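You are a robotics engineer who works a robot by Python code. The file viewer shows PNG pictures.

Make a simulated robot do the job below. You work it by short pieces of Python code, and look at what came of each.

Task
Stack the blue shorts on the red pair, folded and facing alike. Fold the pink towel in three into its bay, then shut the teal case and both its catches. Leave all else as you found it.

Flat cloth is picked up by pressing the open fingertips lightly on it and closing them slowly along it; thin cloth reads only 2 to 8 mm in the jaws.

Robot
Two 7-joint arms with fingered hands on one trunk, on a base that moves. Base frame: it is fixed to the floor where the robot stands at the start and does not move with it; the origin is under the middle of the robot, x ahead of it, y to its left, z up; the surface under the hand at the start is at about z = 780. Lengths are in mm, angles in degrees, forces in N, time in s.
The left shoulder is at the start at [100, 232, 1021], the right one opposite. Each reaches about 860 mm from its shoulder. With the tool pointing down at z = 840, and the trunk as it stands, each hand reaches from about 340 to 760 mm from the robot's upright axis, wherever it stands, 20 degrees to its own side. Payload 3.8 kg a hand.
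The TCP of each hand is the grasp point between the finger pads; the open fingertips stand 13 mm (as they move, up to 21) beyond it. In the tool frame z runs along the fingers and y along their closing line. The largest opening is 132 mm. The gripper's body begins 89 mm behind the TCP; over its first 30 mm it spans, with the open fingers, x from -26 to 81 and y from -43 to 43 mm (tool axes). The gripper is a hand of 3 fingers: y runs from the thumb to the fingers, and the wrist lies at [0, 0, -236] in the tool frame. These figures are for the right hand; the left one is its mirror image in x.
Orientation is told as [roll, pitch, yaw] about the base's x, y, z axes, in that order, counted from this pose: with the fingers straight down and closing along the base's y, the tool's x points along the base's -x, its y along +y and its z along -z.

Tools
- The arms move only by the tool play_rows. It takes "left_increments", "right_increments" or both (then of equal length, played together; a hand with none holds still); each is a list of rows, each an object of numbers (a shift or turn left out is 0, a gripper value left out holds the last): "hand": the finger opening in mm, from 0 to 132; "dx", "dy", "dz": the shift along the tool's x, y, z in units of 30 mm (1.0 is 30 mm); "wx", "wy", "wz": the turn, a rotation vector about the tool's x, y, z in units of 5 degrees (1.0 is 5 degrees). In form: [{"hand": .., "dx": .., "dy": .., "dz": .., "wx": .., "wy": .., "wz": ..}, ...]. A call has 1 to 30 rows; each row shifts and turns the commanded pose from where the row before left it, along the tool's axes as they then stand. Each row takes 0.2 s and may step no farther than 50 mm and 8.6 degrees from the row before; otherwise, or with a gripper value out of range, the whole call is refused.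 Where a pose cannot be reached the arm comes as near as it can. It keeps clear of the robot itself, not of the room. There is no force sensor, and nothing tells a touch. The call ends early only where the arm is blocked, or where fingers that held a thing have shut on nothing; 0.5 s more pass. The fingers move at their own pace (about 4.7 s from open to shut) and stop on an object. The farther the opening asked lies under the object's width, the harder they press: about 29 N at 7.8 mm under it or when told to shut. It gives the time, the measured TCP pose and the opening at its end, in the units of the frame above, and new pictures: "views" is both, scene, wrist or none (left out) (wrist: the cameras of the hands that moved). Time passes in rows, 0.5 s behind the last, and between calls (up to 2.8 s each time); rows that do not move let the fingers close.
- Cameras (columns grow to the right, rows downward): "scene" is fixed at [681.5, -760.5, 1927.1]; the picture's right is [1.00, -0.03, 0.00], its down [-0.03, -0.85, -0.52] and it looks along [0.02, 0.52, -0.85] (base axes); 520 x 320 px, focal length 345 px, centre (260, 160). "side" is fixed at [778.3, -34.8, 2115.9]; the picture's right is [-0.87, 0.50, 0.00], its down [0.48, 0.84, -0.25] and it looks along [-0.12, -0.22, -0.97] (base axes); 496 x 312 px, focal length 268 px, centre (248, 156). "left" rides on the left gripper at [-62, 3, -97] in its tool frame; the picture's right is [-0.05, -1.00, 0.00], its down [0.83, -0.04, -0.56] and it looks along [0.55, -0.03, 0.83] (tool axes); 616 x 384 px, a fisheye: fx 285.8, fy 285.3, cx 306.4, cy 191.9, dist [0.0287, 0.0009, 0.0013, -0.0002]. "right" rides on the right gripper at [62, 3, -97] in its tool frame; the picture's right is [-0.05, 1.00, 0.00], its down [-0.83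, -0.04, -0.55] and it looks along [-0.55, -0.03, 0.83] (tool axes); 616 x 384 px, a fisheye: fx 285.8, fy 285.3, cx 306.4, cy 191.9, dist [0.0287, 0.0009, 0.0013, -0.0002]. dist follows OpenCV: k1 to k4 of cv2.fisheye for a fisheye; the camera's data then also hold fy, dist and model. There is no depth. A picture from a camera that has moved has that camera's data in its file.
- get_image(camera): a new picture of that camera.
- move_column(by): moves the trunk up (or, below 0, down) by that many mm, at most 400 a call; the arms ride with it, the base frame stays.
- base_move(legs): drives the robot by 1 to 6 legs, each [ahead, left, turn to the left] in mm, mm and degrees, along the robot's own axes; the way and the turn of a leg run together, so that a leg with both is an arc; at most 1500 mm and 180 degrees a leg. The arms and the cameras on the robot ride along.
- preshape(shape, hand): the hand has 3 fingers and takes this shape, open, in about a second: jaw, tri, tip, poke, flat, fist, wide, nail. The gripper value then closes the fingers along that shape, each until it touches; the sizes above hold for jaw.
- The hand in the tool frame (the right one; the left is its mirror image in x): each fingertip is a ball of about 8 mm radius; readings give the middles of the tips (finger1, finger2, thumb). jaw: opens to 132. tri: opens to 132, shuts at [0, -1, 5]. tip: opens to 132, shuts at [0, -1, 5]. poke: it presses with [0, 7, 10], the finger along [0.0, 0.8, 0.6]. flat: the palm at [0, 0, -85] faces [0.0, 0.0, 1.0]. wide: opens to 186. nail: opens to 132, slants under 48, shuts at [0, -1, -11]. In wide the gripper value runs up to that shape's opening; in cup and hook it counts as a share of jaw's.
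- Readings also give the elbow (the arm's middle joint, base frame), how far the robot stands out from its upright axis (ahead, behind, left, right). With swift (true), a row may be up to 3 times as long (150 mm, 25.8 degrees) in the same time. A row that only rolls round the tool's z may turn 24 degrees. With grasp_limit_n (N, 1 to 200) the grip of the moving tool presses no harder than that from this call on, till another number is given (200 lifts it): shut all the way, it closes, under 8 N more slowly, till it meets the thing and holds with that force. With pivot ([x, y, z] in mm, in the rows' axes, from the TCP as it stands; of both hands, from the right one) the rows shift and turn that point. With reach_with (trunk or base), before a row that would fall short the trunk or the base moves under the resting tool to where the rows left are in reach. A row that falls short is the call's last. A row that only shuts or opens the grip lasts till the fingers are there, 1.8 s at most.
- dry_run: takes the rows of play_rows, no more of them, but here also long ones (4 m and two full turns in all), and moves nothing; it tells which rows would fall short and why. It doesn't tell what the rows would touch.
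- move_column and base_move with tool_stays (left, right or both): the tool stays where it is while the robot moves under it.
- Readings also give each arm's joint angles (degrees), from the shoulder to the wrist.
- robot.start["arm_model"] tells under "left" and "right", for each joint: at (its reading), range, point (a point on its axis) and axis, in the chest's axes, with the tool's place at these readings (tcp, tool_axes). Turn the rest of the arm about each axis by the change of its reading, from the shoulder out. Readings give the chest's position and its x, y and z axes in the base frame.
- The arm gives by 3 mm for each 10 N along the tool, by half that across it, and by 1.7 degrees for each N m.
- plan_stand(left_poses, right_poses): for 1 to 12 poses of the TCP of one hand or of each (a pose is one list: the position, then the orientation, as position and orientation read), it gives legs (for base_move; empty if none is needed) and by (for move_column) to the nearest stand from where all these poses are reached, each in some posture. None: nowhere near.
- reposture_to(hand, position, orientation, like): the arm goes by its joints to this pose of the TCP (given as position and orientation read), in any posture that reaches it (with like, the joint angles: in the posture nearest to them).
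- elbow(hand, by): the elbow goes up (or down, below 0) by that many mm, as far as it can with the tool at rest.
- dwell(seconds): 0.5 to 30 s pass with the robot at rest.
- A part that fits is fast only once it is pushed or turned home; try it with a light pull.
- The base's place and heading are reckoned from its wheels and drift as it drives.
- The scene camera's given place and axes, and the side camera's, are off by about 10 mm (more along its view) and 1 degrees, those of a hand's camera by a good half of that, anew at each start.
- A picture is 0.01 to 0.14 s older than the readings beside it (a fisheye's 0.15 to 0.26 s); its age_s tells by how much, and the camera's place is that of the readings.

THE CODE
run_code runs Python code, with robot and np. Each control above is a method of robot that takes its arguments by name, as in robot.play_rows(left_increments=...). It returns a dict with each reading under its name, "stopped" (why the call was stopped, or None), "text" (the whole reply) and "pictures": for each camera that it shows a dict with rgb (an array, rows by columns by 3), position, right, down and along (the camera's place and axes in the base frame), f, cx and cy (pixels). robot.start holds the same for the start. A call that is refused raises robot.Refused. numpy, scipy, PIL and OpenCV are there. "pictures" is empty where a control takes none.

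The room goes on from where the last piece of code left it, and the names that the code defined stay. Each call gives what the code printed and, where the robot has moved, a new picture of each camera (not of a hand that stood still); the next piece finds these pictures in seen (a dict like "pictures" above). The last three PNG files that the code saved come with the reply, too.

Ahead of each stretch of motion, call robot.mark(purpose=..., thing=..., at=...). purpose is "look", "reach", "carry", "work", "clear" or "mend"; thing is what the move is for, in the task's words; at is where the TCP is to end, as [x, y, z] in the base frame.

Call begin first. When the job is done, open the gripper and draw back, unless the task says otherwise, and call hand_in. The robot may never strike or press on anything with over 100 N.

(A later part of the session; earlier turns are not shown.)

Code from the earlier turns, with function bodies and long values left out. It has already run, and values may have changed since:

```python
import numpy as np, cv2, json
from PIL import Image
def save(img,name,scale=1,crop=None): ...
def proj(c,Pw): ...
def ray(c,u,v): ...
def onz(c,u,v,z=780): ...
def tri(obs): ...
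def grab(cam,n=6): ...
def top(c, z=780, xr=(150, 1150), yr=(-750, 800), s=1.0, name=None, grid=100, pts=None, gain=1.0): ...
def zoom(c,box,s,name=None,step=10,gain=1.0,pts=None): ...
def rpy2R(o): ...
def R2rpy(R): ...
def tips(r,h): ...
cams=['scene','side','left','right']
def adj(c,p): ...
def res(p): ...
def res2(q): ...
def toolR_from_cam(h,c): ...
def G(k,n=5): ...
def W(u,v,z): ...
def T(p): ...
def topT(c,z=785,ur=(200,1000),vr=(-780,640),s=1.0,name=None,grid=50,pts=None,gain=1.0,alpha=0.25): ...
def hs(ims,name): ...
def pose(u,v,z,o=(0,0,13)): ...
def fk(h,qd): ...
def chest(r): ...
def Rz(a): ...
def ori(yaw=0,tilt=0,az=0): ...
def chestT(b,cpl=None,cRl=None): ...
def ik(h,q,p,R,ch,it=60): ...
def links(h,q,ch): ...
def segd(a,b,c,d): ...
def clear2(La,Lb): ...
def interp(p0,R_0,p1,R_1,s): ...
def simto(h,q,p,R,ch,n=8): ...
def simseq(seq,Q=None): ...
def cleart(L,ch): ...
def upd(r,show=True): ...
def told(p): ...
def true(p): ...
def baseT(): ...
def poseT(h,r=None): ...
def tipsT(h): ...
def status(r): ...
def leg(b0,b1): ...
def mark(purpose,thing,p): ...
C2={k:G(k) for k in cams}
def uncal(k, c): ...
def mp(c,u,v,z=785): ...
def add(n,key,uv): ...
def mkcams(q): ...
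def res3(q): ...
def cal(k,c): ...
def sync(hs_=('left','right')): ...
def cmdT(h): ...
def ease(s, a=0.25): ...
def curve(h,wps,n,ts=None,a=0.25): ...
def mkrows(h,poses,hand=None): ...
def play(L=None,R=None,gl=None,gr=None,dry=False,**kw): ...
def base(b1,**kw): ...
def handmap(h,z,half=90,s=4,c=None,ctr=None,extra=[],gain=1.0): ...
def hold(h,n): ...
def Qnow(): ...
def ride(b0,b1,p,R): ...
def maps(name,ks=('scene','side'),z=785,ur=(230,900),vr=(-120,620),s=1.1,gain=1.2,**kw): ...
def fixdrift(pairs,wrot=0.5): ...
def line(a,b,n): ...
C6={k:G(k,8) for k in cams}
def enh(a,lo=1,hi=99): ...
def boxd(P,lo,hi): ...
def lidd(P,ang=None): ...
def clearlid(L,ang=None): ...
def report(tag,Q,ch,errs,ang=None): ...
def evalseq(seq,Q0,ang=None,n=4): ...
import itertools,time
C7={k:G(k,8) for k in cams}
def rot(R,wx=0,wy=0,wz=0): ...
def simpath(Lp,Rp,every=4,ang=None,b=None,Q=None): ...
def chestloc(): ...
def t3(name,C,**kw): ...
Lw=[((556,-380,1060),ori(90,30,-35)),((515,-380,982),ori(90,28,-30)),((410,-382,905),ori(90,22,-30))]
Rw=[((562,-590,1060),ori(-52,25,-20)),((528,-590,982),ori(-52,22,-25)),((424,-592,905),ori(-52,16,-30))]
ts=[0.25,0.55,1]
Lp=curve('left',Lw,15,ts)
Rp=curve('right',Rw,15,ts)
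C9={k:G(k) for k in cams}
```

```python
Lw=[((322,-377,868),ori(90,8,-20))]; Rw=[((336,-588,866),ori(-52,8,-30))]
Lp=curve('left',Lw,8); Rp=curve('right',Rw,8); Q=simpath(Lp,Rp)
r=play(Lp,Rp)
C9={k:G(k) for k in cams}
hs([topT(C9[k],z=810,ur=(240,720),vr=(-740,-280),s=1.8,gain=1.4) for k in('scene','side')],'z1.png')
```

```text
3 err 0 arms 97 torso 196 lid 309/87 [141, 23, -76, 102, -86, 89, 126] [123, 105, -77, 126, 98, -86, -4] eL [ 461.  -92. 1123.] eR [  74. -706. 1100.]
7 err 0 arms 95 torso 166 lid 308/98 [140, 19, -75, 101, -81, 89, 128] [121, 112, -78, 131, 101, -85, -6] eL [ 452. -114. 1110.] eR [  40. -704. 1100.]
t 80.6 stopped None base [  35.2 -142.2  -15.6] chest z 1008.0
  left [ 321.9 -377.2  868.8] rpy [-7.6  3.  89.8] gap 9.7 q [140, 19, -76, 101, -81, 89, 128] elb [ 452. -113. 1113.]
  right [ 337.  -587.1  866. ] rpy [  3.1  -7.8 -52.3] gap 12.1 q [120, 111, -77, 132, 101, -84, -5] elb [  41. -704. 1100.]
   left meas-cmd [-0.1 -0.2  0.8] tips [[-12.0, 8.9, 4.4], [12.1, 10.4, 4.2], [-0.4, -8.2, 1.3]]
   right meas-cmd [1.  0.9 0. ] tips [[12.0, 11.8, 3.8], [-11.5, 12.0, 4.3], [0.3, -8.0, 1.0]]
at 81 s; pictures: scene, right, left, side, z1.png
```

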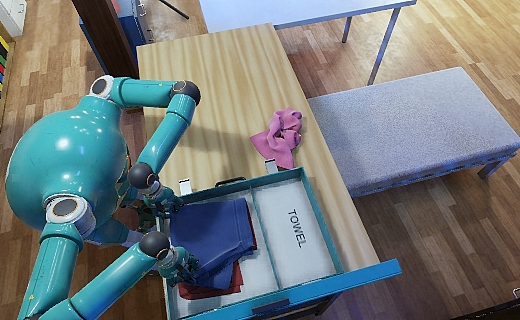

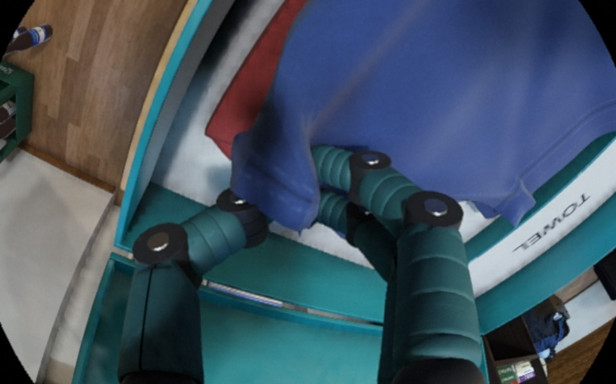

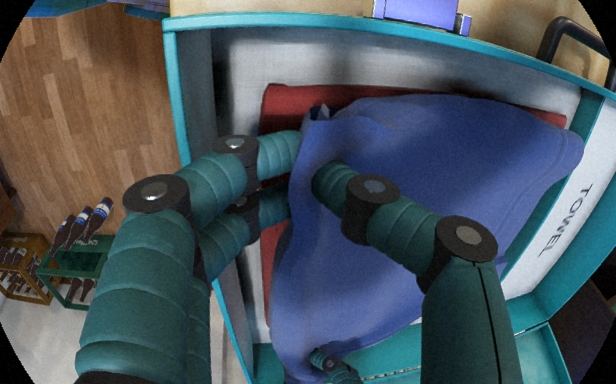

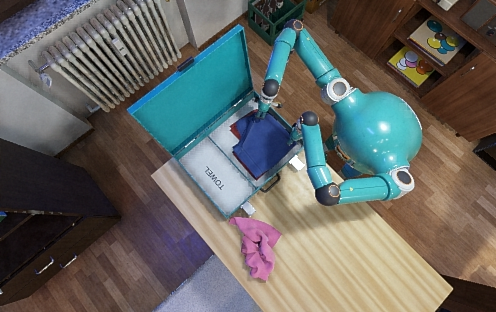

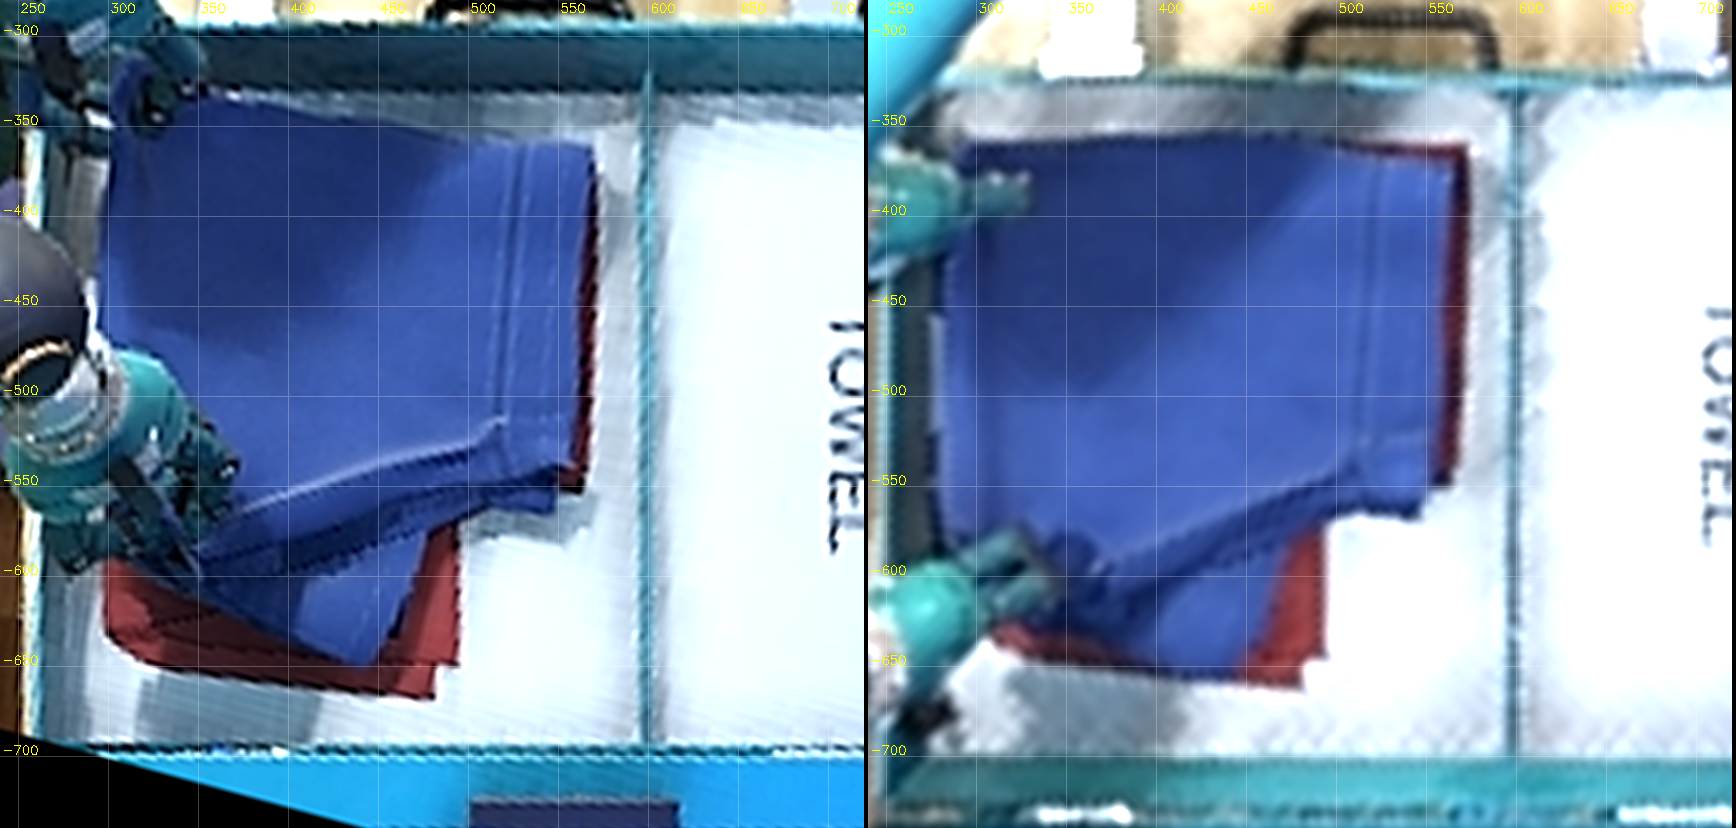

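```python
mark('clear','blue shorts',(370,-560,965))
Lp=line(cmdT('left'),((327,-377,866),ori(90,5,-20)),7); Rp=line(cmdT('right'),((339,-588,862),ori(-52,5,-30)),7)
Lp+=[interp(*Lp[-1],(360,-340,965),ori(85,15,-20),s) for s in ease(np.arange(1,7)/6)]
Rp+=[interp(*Rp[-1],(375,-560,965),ori(-45,12,-20),s) for s in ease(np.arange(1,7)/6)]
r=play(Lp,Rp,46,56)
C10={k:G(k,8) for k in cams}
hs([topT(C10[k],z=810,ur=(240,720),vr=(-740,-280),s=1.8,gain=1.4) for k in('scene','side')],'z1.png')
```

```text
t 83.7 stopped None base [  35.2 -142.2  -15.6] chest z 1007.7
  left [ 359.8 -339.8  965.3] rpy [-14.6   4.   84.8] gap 45.6 q [147, 29, -69, 105, -77, 97, 120] elb [ 455.  -63. 1167.]
  right [ 375.9 -559.5  964.6] rpy [  5.3 -10.7 -45.5] gap 56.5 q [134, 102, -72, 122, 108, -96, -8] elb [  88. -701. 1115.]
   left meas-cmd [-0.2  0.2  0.3] tips [[-11.7, 30.9, 4.7], [11.1, 31.0, 4.7], [0.2, -31.6, 4.3]]
   right meas-cmd [ 0.9  0.5 -0.4] tips [[11.8, 36.6, 4.2], [-11.7, 35.4, 5.2], [0.5, -37.5, 4.2]]
at 84 s; pictures: scene, right, left, side, z1.png
```

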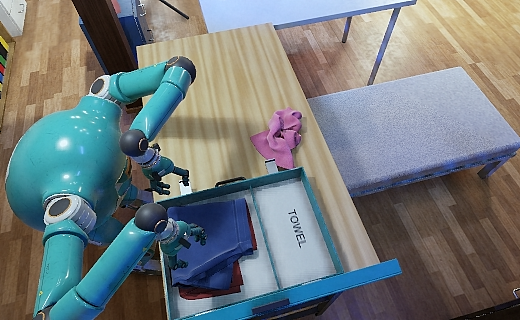

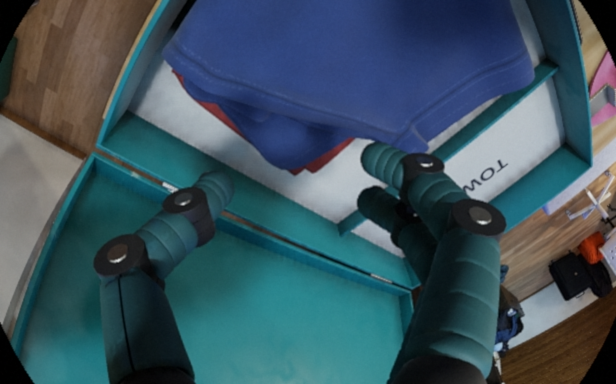

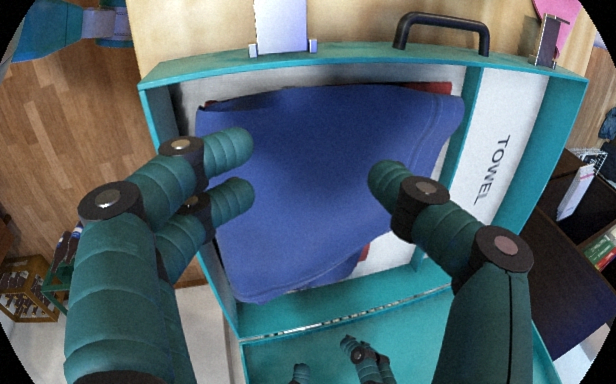

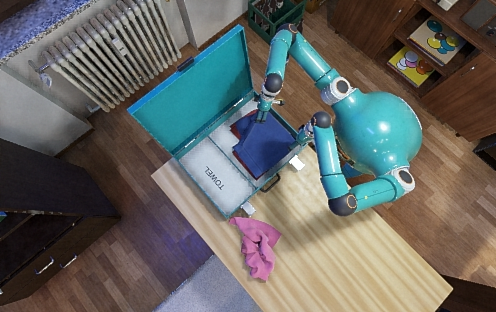

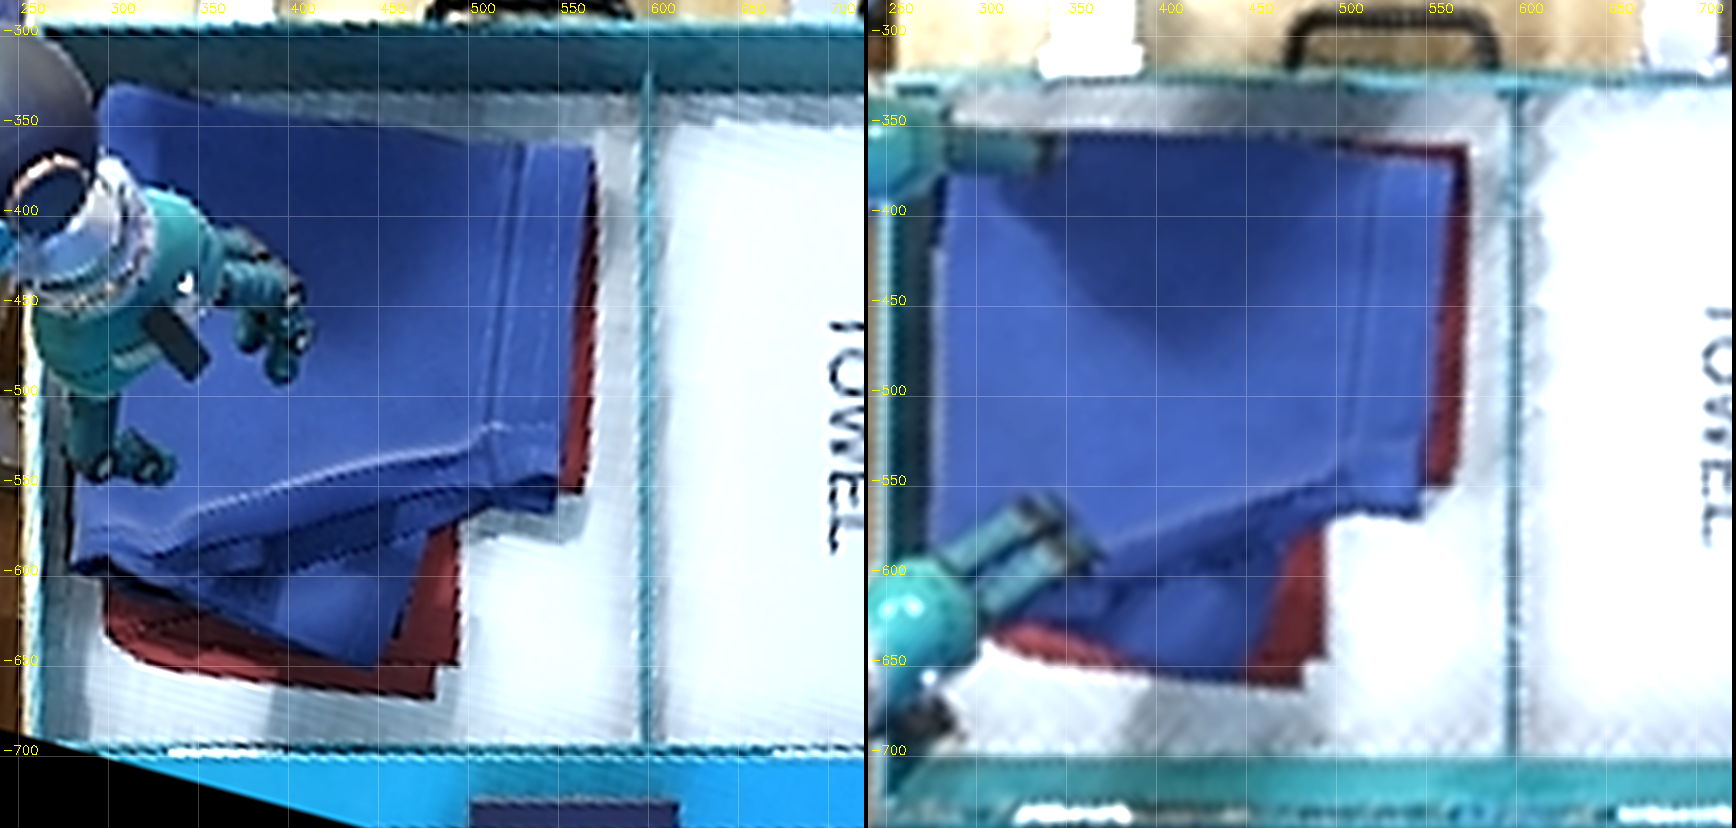

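```python
hs([enh(zoom(C10['left'],(130,50,490,330),2.6,step=20)),enh(zoom(C10['right'],(140,0,560,200),2.4,step=20))],'z1.png')
sc=proj(C10['scene'],W(297,-330,810)); print(sc)
t3('fold corner +v',C10,scene=tuple(sc),left=(197,108))
t3('fold corner -v',C10,scene=tuple(proj(C10['scene'],W(281,-595,810))),right=(163,55))
t3('waist corner +v',C10,scene=tuple(proj(C10['scene'],W(570,-362,810))),left=(463,98),side=tuple(proj(C10['side'],W(564,-374,810))))
hs([zoom(C10['scene'],(240,98,312,175),11,gain=1.1,step=0),zoom(C10['side'],(220,208,292,288),11,gain=1.1,step=0)],'z2.png')
hs([zoom(C2['right'],(70,180,270,330),4,step=0),zoom(C6['right'],(0,0,270,260),3,step=0)],'z3.png')
```

```text
[166.96306548 208.37234387]
fold corner +v [ 305. -348.  845.] [[0.5, -0.1], [-2.1, 0.6]]
fold corner -v [ 287. -601.  832.] [[0.4, -0.2], [-1.5, -0.6]]
waist corner +v [ 568. -370.  829.] [[-0.3, -0.1], [-0.5, 1.5], [-0.0, 0.4]]
at 84 s; pictures: z1.png, z2.png, z3.png
```

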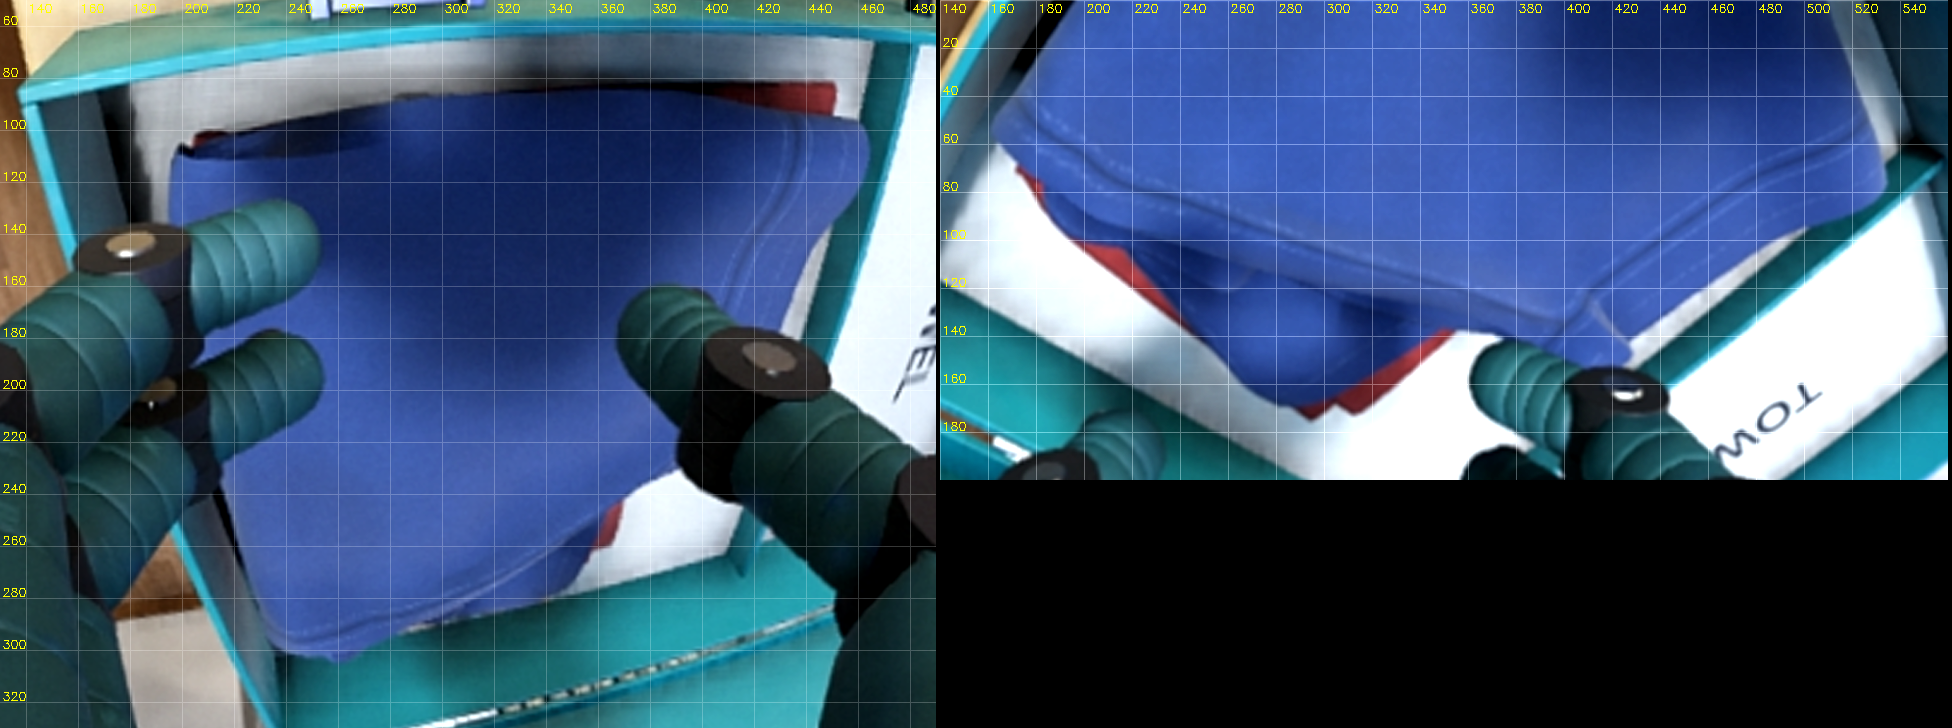

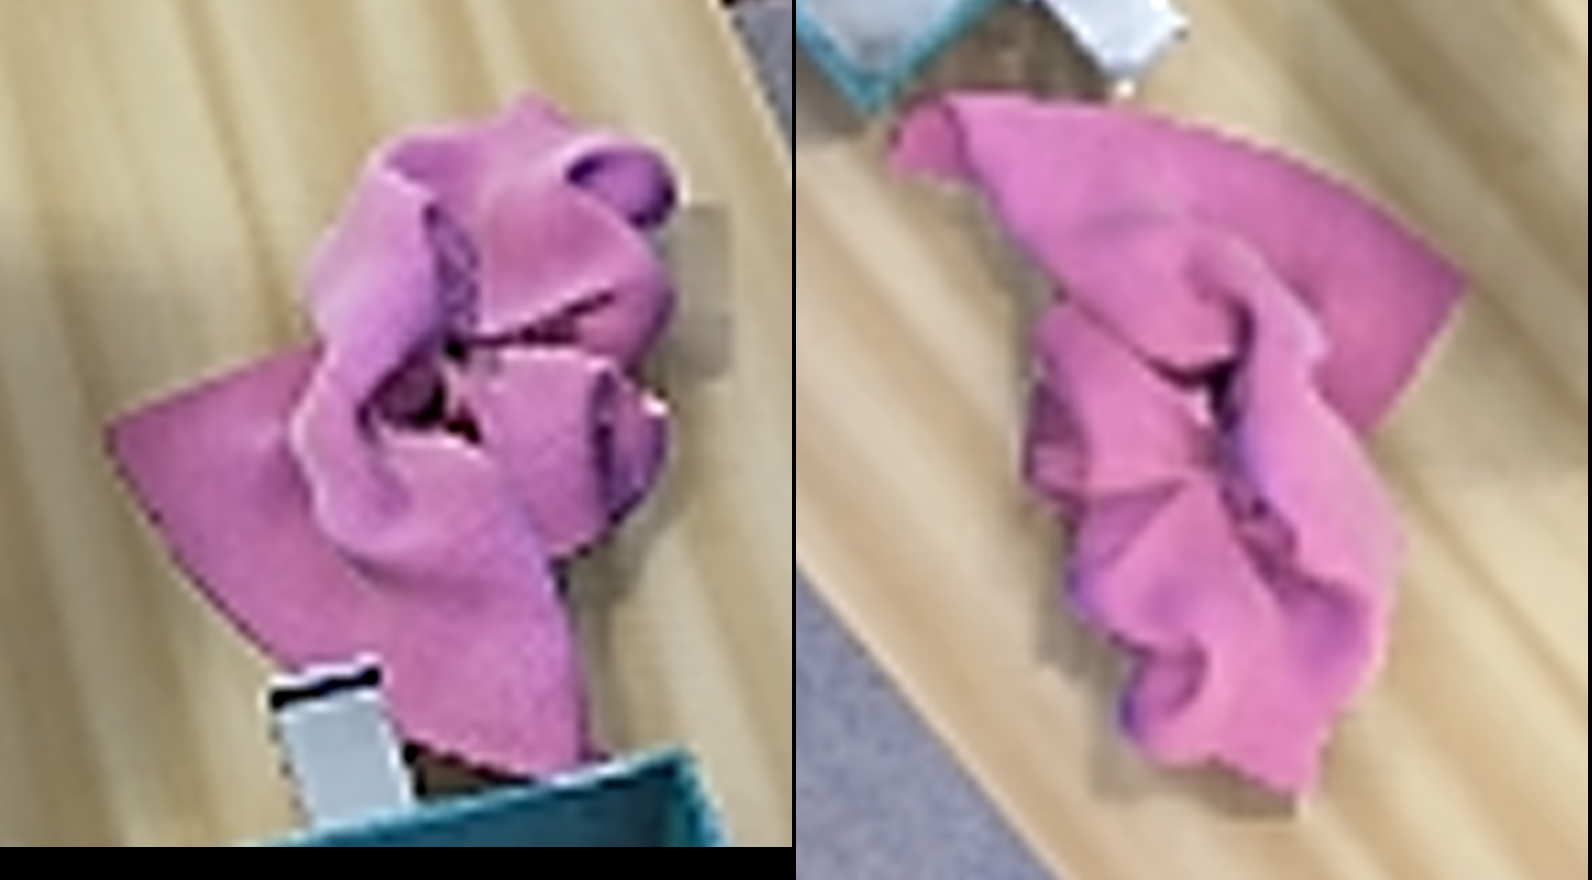

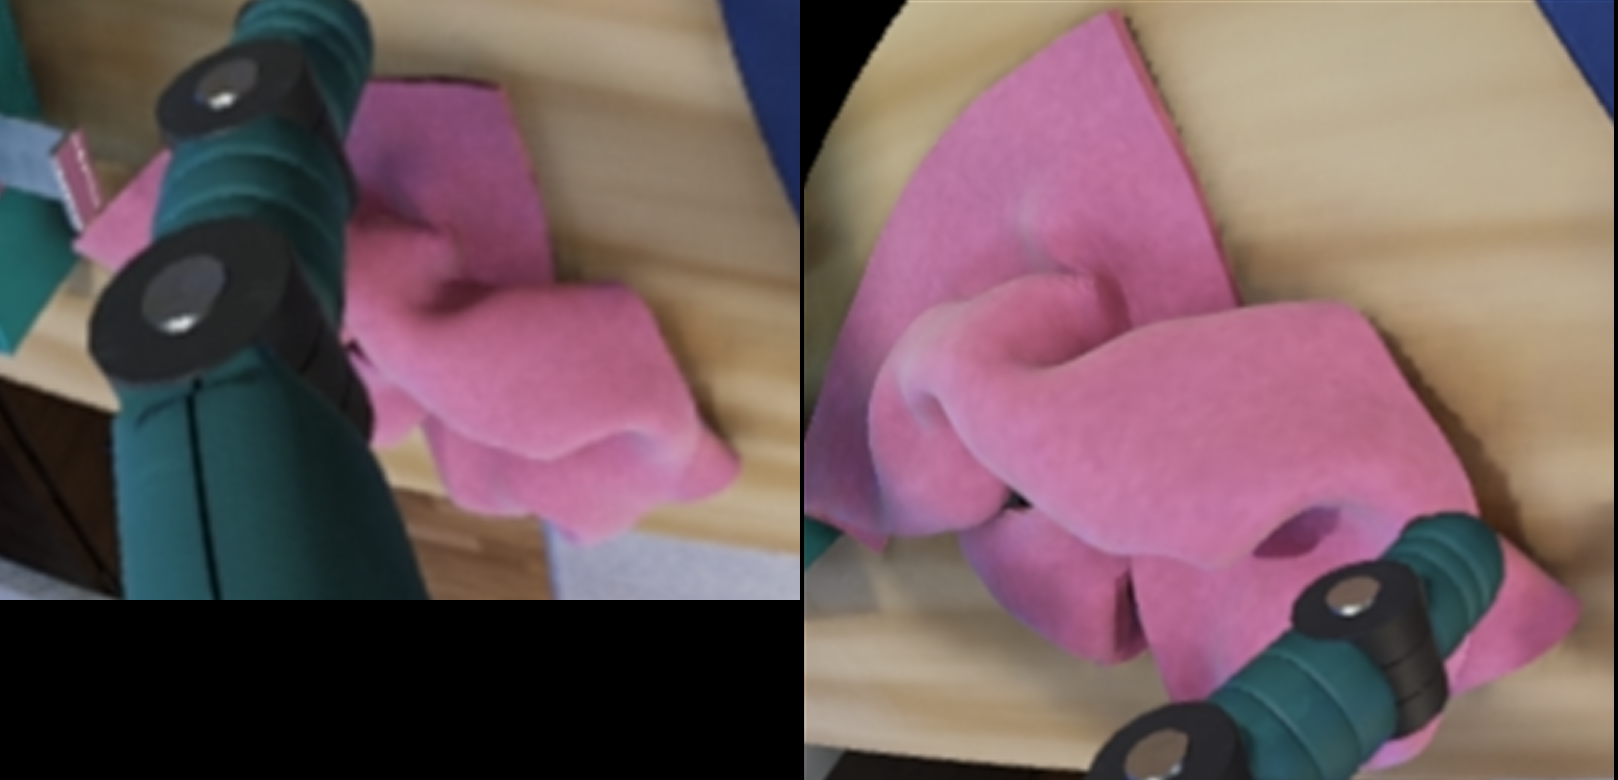

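```python
hs([zoom(C10['left'],(490,0,616,110),7,step=20,gain=1.2),zoom(C7['right'],(470,120,616,340),4,step=20,gain=1.2)],'z1.png')
def zseq(B,yl=90,yr=-90,vc=-512,hw=135,az=-15):
    s=[]
    for tag,u,z,tl,dv in[('carry',600,1350,80,250),('over',740,1340,80,0),('touch',770,1262,75,0),('f1',605,1100,45,0),('f2',785,945,45,0),('end',628,838,18,0)]:
        s.append((tag,B,{'left':((u,vc+hw+dv,z),ori(yl,tl,az-10)),'right':((u,vc-hw+dv,z),ori(yr,tl,az))}))
    return s
for u0,v0,ps in itertools.product((48,),(-320,-260,-200,-140),(5,-5,-15,-25)):
    B=(u0,v0,ps); o,_=evalseq(zseq(B),Qnow(),n=6)
    print(B,'err',o[:,0].round(0),'lid',o[:,1],'arms',o[:,2].min().round(0),'marg',o[:,4].round(0))
```

```text
(48, -320, 5) err [0. 0. 0. 0. 0. 0.] lid [117. -34. -47. -55. -55. -55.] arms 145.0 marg [ 3. 15. 22. 19. 42. 32.]
(48, -320, -5) err [0. 0. 0. 0. 0. 0.] lid [119. -19. -31. -48. -55. -55.] arms 145.0 marg [ 3. 14. 21. 23. 41. 30.]
(48, -320, -15) err [0. 0. 0. 0. 0. 0.] lid [127.   8.  -3. -48. -32. -55.] arms 145.0 marg [ 2. 13. 19. 19. 39. 29.]
(48, -320, -25) err [0. 0. 0. 0. 0. 0.] lid [144.  53.  44. -25.  16. -55.] arms 145.0 marg [ 1. 11. 17. 16. 36. 29.]
(48, -260, 5) err [0. 0. 0. 0. 0. 0.] lid [123.   1. -12. -47. -35. -55.] arms 145.0 marg [ 4. 14. 20. 22. 39. 32.]
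(48, -260, -5) err [0. 0. 0. 0. 0. 0.] lid [124.  13.   2. -38. -25. -55.] arms 145.0 marg [ 5. 18. 24. 25. 44. 30.]
(48, -260, -15) err [0. 0. 0. 0. 0. 0.] lid [133.  40.  29. -23.   1. -55.] arms 145.0 marg [ 4. 17. 23. 19. 43. 28.]
(48, -260, -25) err [0. 0. 0. 0. 0. 0.] lid [150.  87.  76.   0.  52. -36.] arms 145.0 marg [ 3. 15. 21. 14. 40. 28.]
(48, -200, 5) err [  0.   3.   2. 170.   0. 110.] lid [133.  44.  30.  -4.  10. -21.] arms 51.0 marg [6. 6. 0. 0. 4. 0.]
(48, -200, -5) err [0. 0. 0. 0. 0. 0.] lid [133.  55.  43.   4.  18. -26.] arms 145.0 marg [ 8. 14. 21. 25. 40. 30.]
(48, -200, -15) err [0. 0. 0. 0. 0. 0.] lid [142.  81.  70.  16.  44. -18.] arms 145.0 marg [ 7. 17. 24. 20. 45. 28.]
(48, -200, -25) err [0. 0. 0. 0. 0. 0.] lid [162. 134. 105.  35.  54.   8.] arms 145.0 marg [ 6. 18. 23. 14. 31. 27.]
(48, -140, 5) err [ 0. 39. 32.  0. 36.  3.] lid [148.  94.  80.  47.  54.  34.] arms 147.0 marg [10.  7. 10.  6. 15.  7.]
(48, -140, -5) err [  0.   2.  15. 213.  17. 103.] lid [148. 105.  92.  50.  54.  25.] arms 10.0 marg [11.  7.  0.  0.  0.  0.]
(48, -140, -15) err [0. 0. 0. 0. 0. 0.] lid [157. 134. 105.  57.  54.  33.] arms 145.0 marg [10. 14. 21. 22. 41. 29.]
(48, -140, -25) err [  0.   6.   3.   0.   6. 133.] lid [180. 134. 105.  79.  56. 104.] arms 92.0 marg [ 9.  6.  9. 16.  6.  0.]
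at 84 s; pictures: z1.png
```

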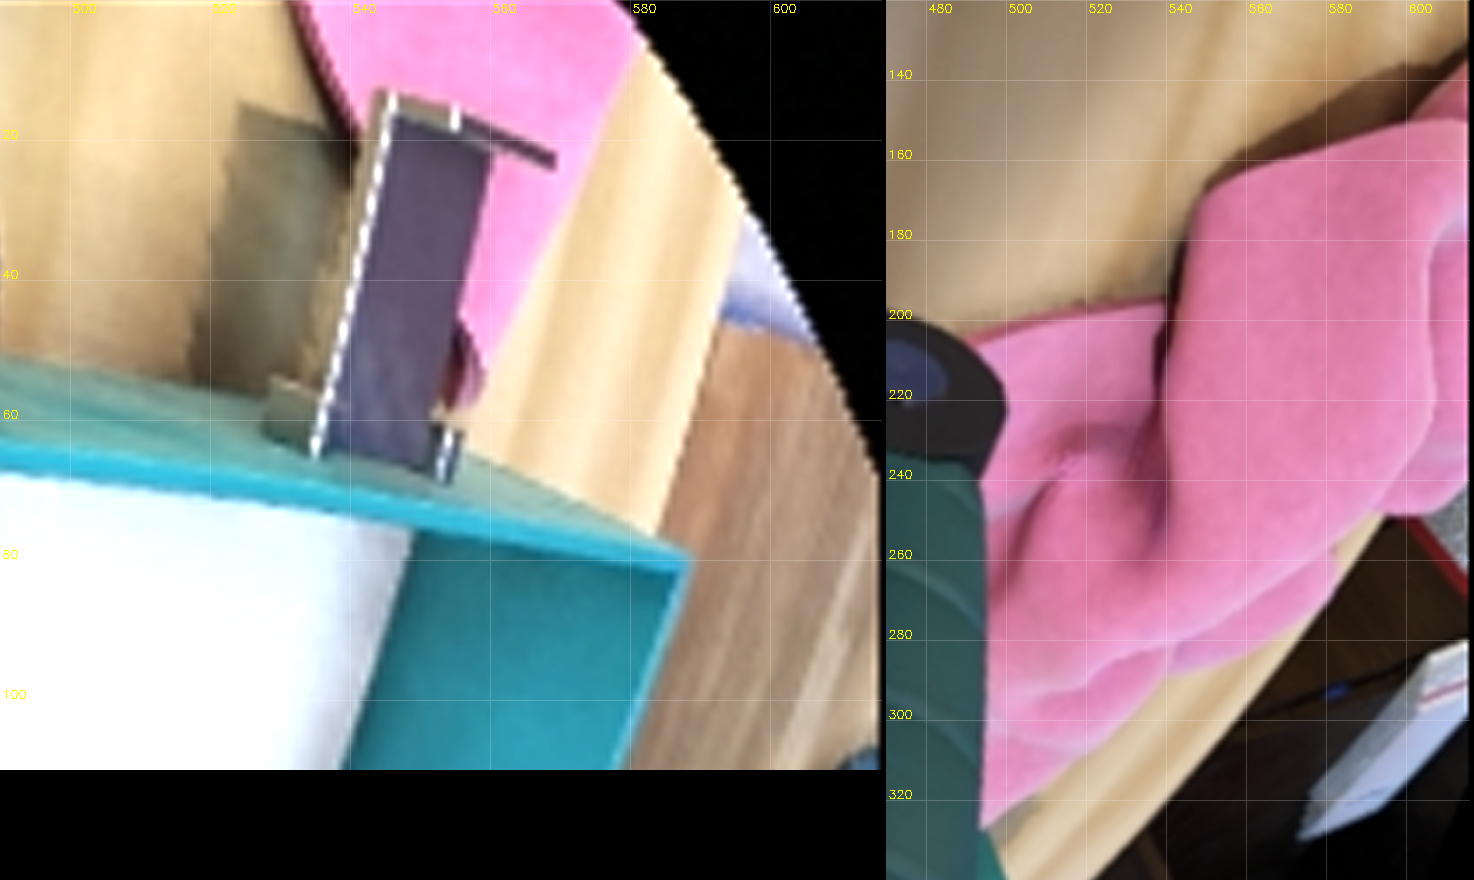

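```python
oA=ori(100); hA=np.array([682,-113,858.])
mark('reach','pink towel',hA)
Lp=curve('left',[((560,-190,940),ori(95,8,0)),(hA,oA)],14); Q=simpath(Lp,None,7)
r=play(Lp,None,40)
c=G('left',8); Image.fromarray(handmap('left',786,half=130,s=4,c=c)).save('z1.png'); C11=c
```

```text
6 err 0 arms 275 torso 314 lid 481/101 [135, 55, -71, 104, -78, 99, 99] [134, 102, -72, 122, 108, -96, -8] eL [ 498.   84. 1122.] eR [  88. -701. 1115.]
13 err 0 arms 357 torso 314 lid 566/101 [122, 61, -75, 77, -82, 95, 69] [134, 102, -72, 122, 108, -96, -8] eL [ 505.  126. 1063.] eR [  88. -701. 1115.]
t 86.7 stopped None base [  35.2 -142.2  -15.6] chest z 1007.2
  left [ 682.4 -112.7  859. ] rpy [ -0.2   0.  100.2] gap 38.4 q [122, 61, -74, 77, -83, 96, 70] elb [ 506.  127. 1062.]
  right [ 375.7 -559.6  964.3] rpy [  5.3 -10.7 -45.5] gap 56.5 q [134, 102, -72, 122, 108, -96, -8] elb [  88. -701. 1115.]
   left meas-cmd [0.4 0.3 1. ] tips [[-12.5, 28.3, 5.7], [11.9, 29.1, 5.7], [0.1, -28.6, 3.9]]
at 87 s; pictures: scene, left, side, z1.png
```

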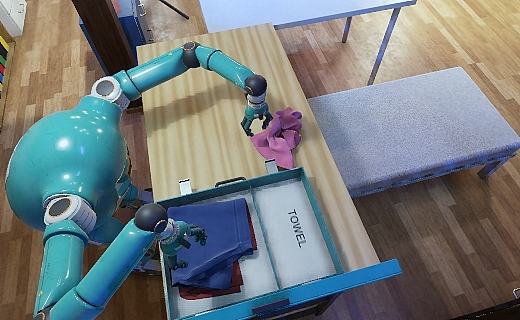

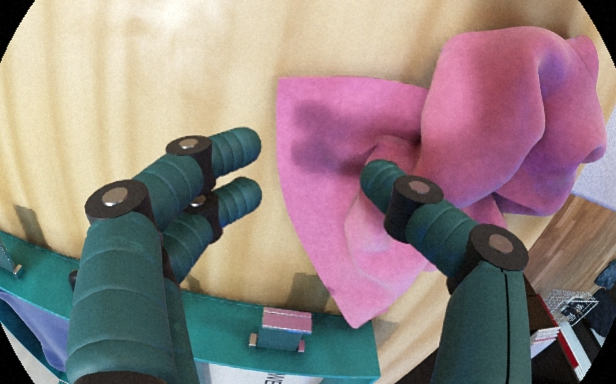

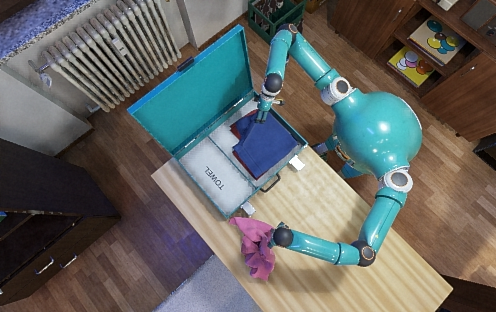

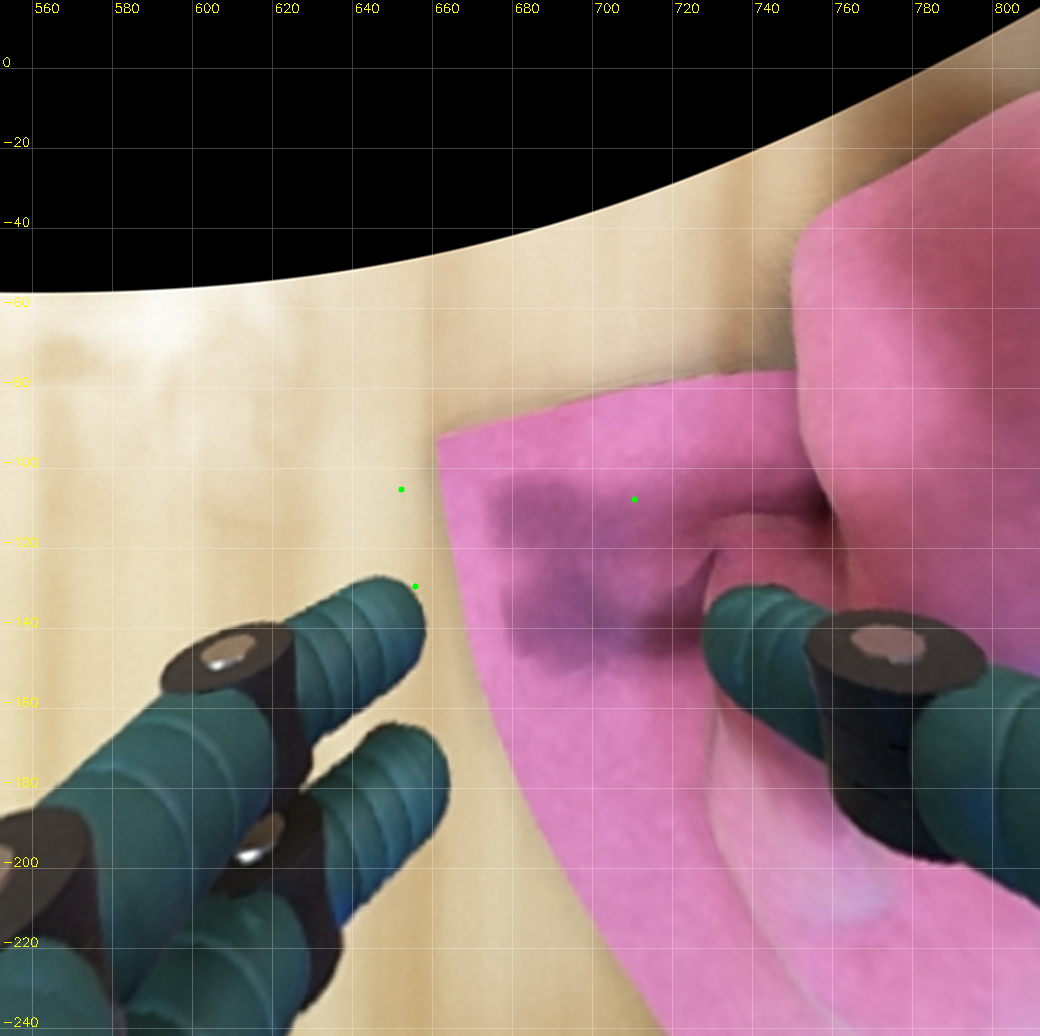

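```python
gA=np.array([687,-114,794.5]); oA=rot(ori(101),wx=1)
mark('reach','pink towel',gA)
r=play(curve('left',[((686,-114,820),oA),(gA,oA)],7),None)
if poseT('left')[0][2]-gA[2]>1.2:
    mark('work','pink towel',gA)
    r=play(hold('left',6),None,[33,26,20,14,7,0])
c=G('left'); zoom(c,(180,40,460,300),4,'z1.png',step=0)
```

```text
t 88.6 stopped None base [  35.1 -142.1  -15.6] chest z 1007.2
  left [ 687.1 -114.5  799.5] rpy [ -1.    0.4 101.2] gap 38.8 q [116, 60, -76, 78, -86, 89, 71] elb [ 508.  128. 1035.]
  right [ 374.9 -559.5  964.4] rpy [  5.3 -10.7 -45.5] gap 56.5 q [134, 102, -72, 122, 108, -96, -8] elb [  88. -701. 1115.]
   left meas-cmd [ 0.1 -0.5  5. ] tips [[-11.5, 28.3, 5.1], [12.0, 28.3, 5.6], [0.1, -28.6, 3.9]]
t 91.1 stopped None base [  35.2 -142.2  -15.6] chest z 1007.2
  left [ 686.8 -114.7  797.7] rpy [ -1.2   0.  101.2] gap 14.2 q [116, 60, -76, 78, -86, 89, 71] elb [ 509.  127. 1034.]
  right [ 375.  -559.7  964.3] rpy [  5.3 -10.7 -45.5] gap 56.5 q [134, 102, -72, 122, 108, -96, -8] elb [  88. -701. 1115.]
   left meas-cmd [-0.2 -0.7  3.2] tips [[-12.3, 10.6, 3.2], [12.0, 9.9, 3.0], [0.0, -7.3, 0.1]]
at 91 s; pictures: scene, left, side, z1.png
```

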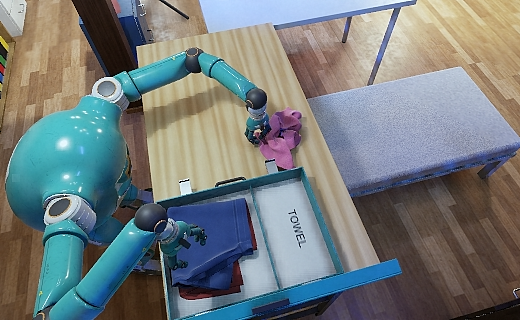

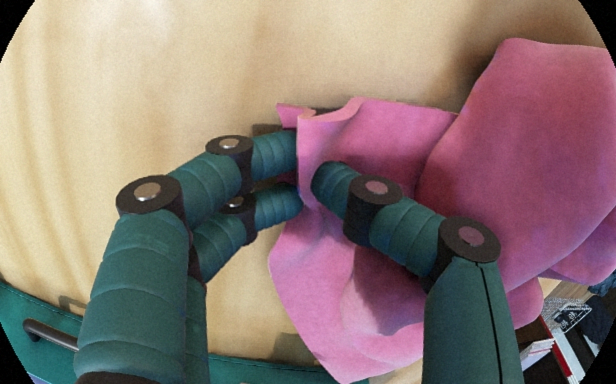

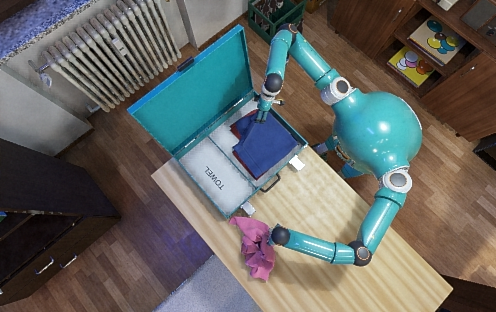

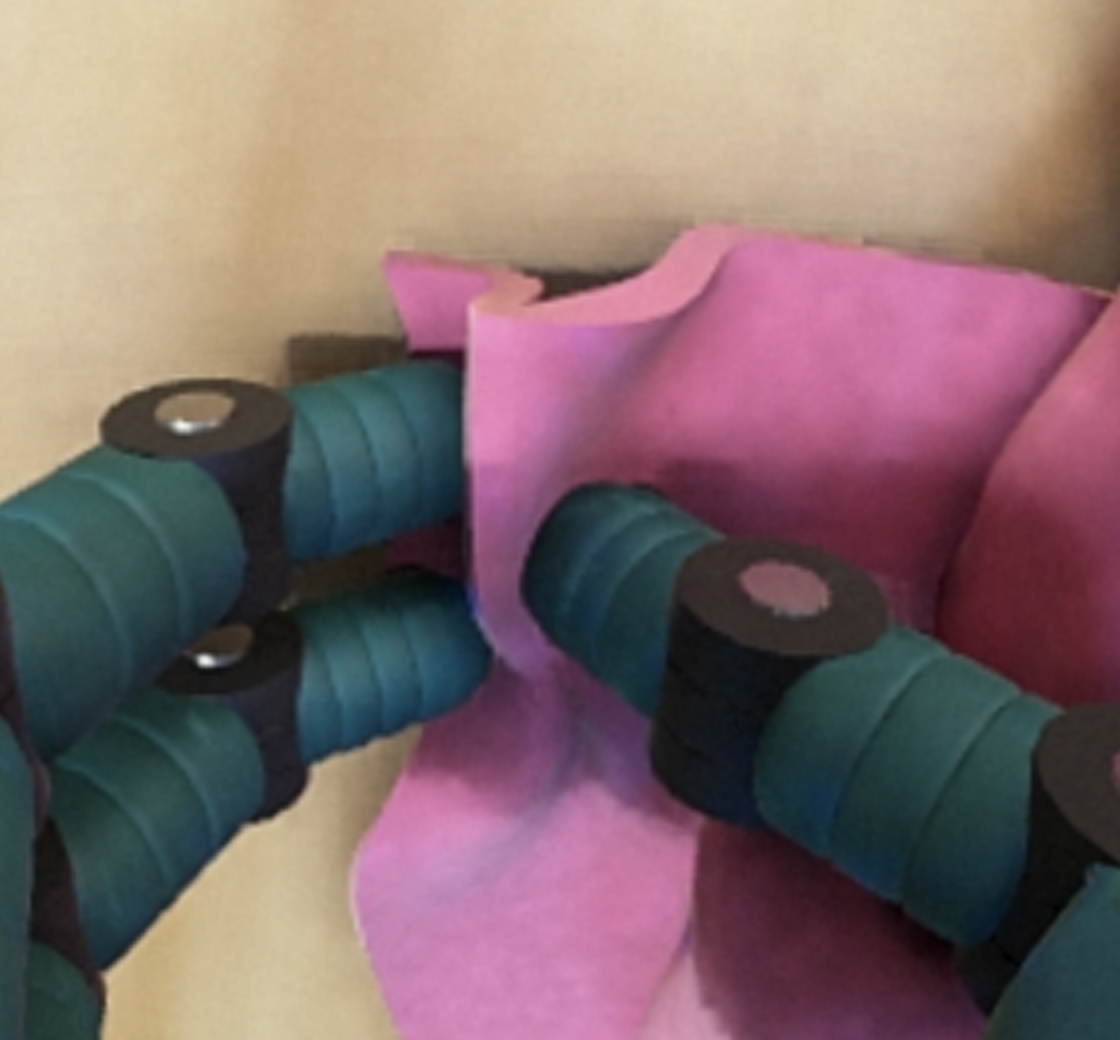

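```python
Lw=[((640,-60,830),ori(105)),((490,-15,835),ori(125)),((350,-40,835),ori(135,10,180))]
Rw=[((430,-470,975),ori(-45,10,-10)),((500,-330,960),ori(-40,8,0)),((560,-210,905),ori(-30,5,0))]
ts=[0.25,0.63,1]
Lp=curve('left',Lw,18,ts); Rp=curve('right',Rw,18,ts); Q=simpath(Lp,Rp,3)
```

```text
2 err 0 arms 357 torso 310 lid 577/94 [116, 64, -75, 82, -85, 90, 73] [135, 97, -72, 121, 108, -97, -4] eL [ 502.  148. 1041.] eR [ 120. -695. 1120.]
5 err 0 arms 357 torso 304 lid 619/62 [116, 74, -73, 97, -82, 91, 81] [137, 81, -72, 115, 109, -97, 5] eL [ 480.  201. 1056.] eR [ 198. -665. 1133.]
8 err 0 arms 269 torso 298 lid 652/92 [114, 86, -72, 119, -79, 89, 103] [138, 65, -74, 107, 107, -95, 10] eL [ 440.  257. 1071.] eR [ 271. -613. 1140.]
11 err 0 arms 176 torso 245 lid 658/156 [115, 92, -71, 136, -74, 87, 124] [139, 50, -76, 96, 105, -94, 9] eL [ 419.  278. 1081.] eR [ 326. -547. 1137.]
14 err 4 arms 119 torso 172 lid 644/219 [92, 82, -39, 144, -68, 98, 146] [138, 37, -78, 83, 103, -92, 4] eL [ 445.  262. 1014.] eR [ 362. -481. 1120.]
17 err 17 arms 104 torso 148 lid 631/242 [80, 62, -20, 144, -67, 115, 163] [137, 32, -79, 78, 102, -92, 1] eL [467. 206. 916.] eR [ 371. -456. 1112.]
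at 91 s; pictures: none, as the robot has not moved
```

```python
Lw=[((640,-62,830),ori(104)),((510,-30,850),ori(113)),((395,-50,875),ori(120))]
Rw=[((430,-470,975),ori(-45,10,-10)),((510,-340,965),ori(-40,8,0)),((585,-230,915),ori(-30,8,0))]
Lp=curve('left',Lw,16,ts); Rp=curve('right',Rw,16,ts); Q=simpath(Lp,Rp,8)
mark('work','pink towel',Lw[-1][0])
r=play(Lp,Rp,None,40)
c=maps('z1.png',('scene','side','right'),z=790,ur=(330,930),vr=(-340,150),s=1.1,gain=1.0)
```

```text
7 err 0 arms 265 torso 306 lid 641/91 [116, 84, -72, 116, -78, 91, 95] [138, 65, -74, 105, 107, -96, 9] eL [ 450.  244. 1071.] eR [ 271. -613. 1140.]
15 err 1 arms 125 torso 184 lid 631/235 [123, 85, -64, 144, -66, 91, 134] [137, 33, -78, 75, 100, -91, -3] eL [ 443.  245. 1096.] eR [ 369. -464. 1114.]
t 94.8 stopped None base [  35.2 -142.2  -15.6] chest z 1006.6
  left [395.2 -49.6 875.9] rpy [ 0.000e+00 -1.000e-01  1.203e+02] gap 12.3 q [115, 83, -54, 144, -66, 95, 136] elb [ 452.  241. 1075.]
  right [ 585.7 -229.6  915.4] rpy [  4.1  -7.  -30.4] gap 39.2 q [138, 33, -78, 75, 100, -91, -3] elb [ 369. -464. 1113.]
   left meas-cmd [0.2 0.4 0.9] tips [[-11.6, 8.8, 2.5], [12.0, 9.9, 3.0], [0.0, -7.3, 0.1]]
   right meas-cmd [0.7 0.4 0.4] tips [[12.5, 27.9, 4.2], [-12.5, 28.1, 4.9], [-0.1, -28.6, 3.9]]
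at 95 s; pictures: scene, right, left, side, z1.png
```

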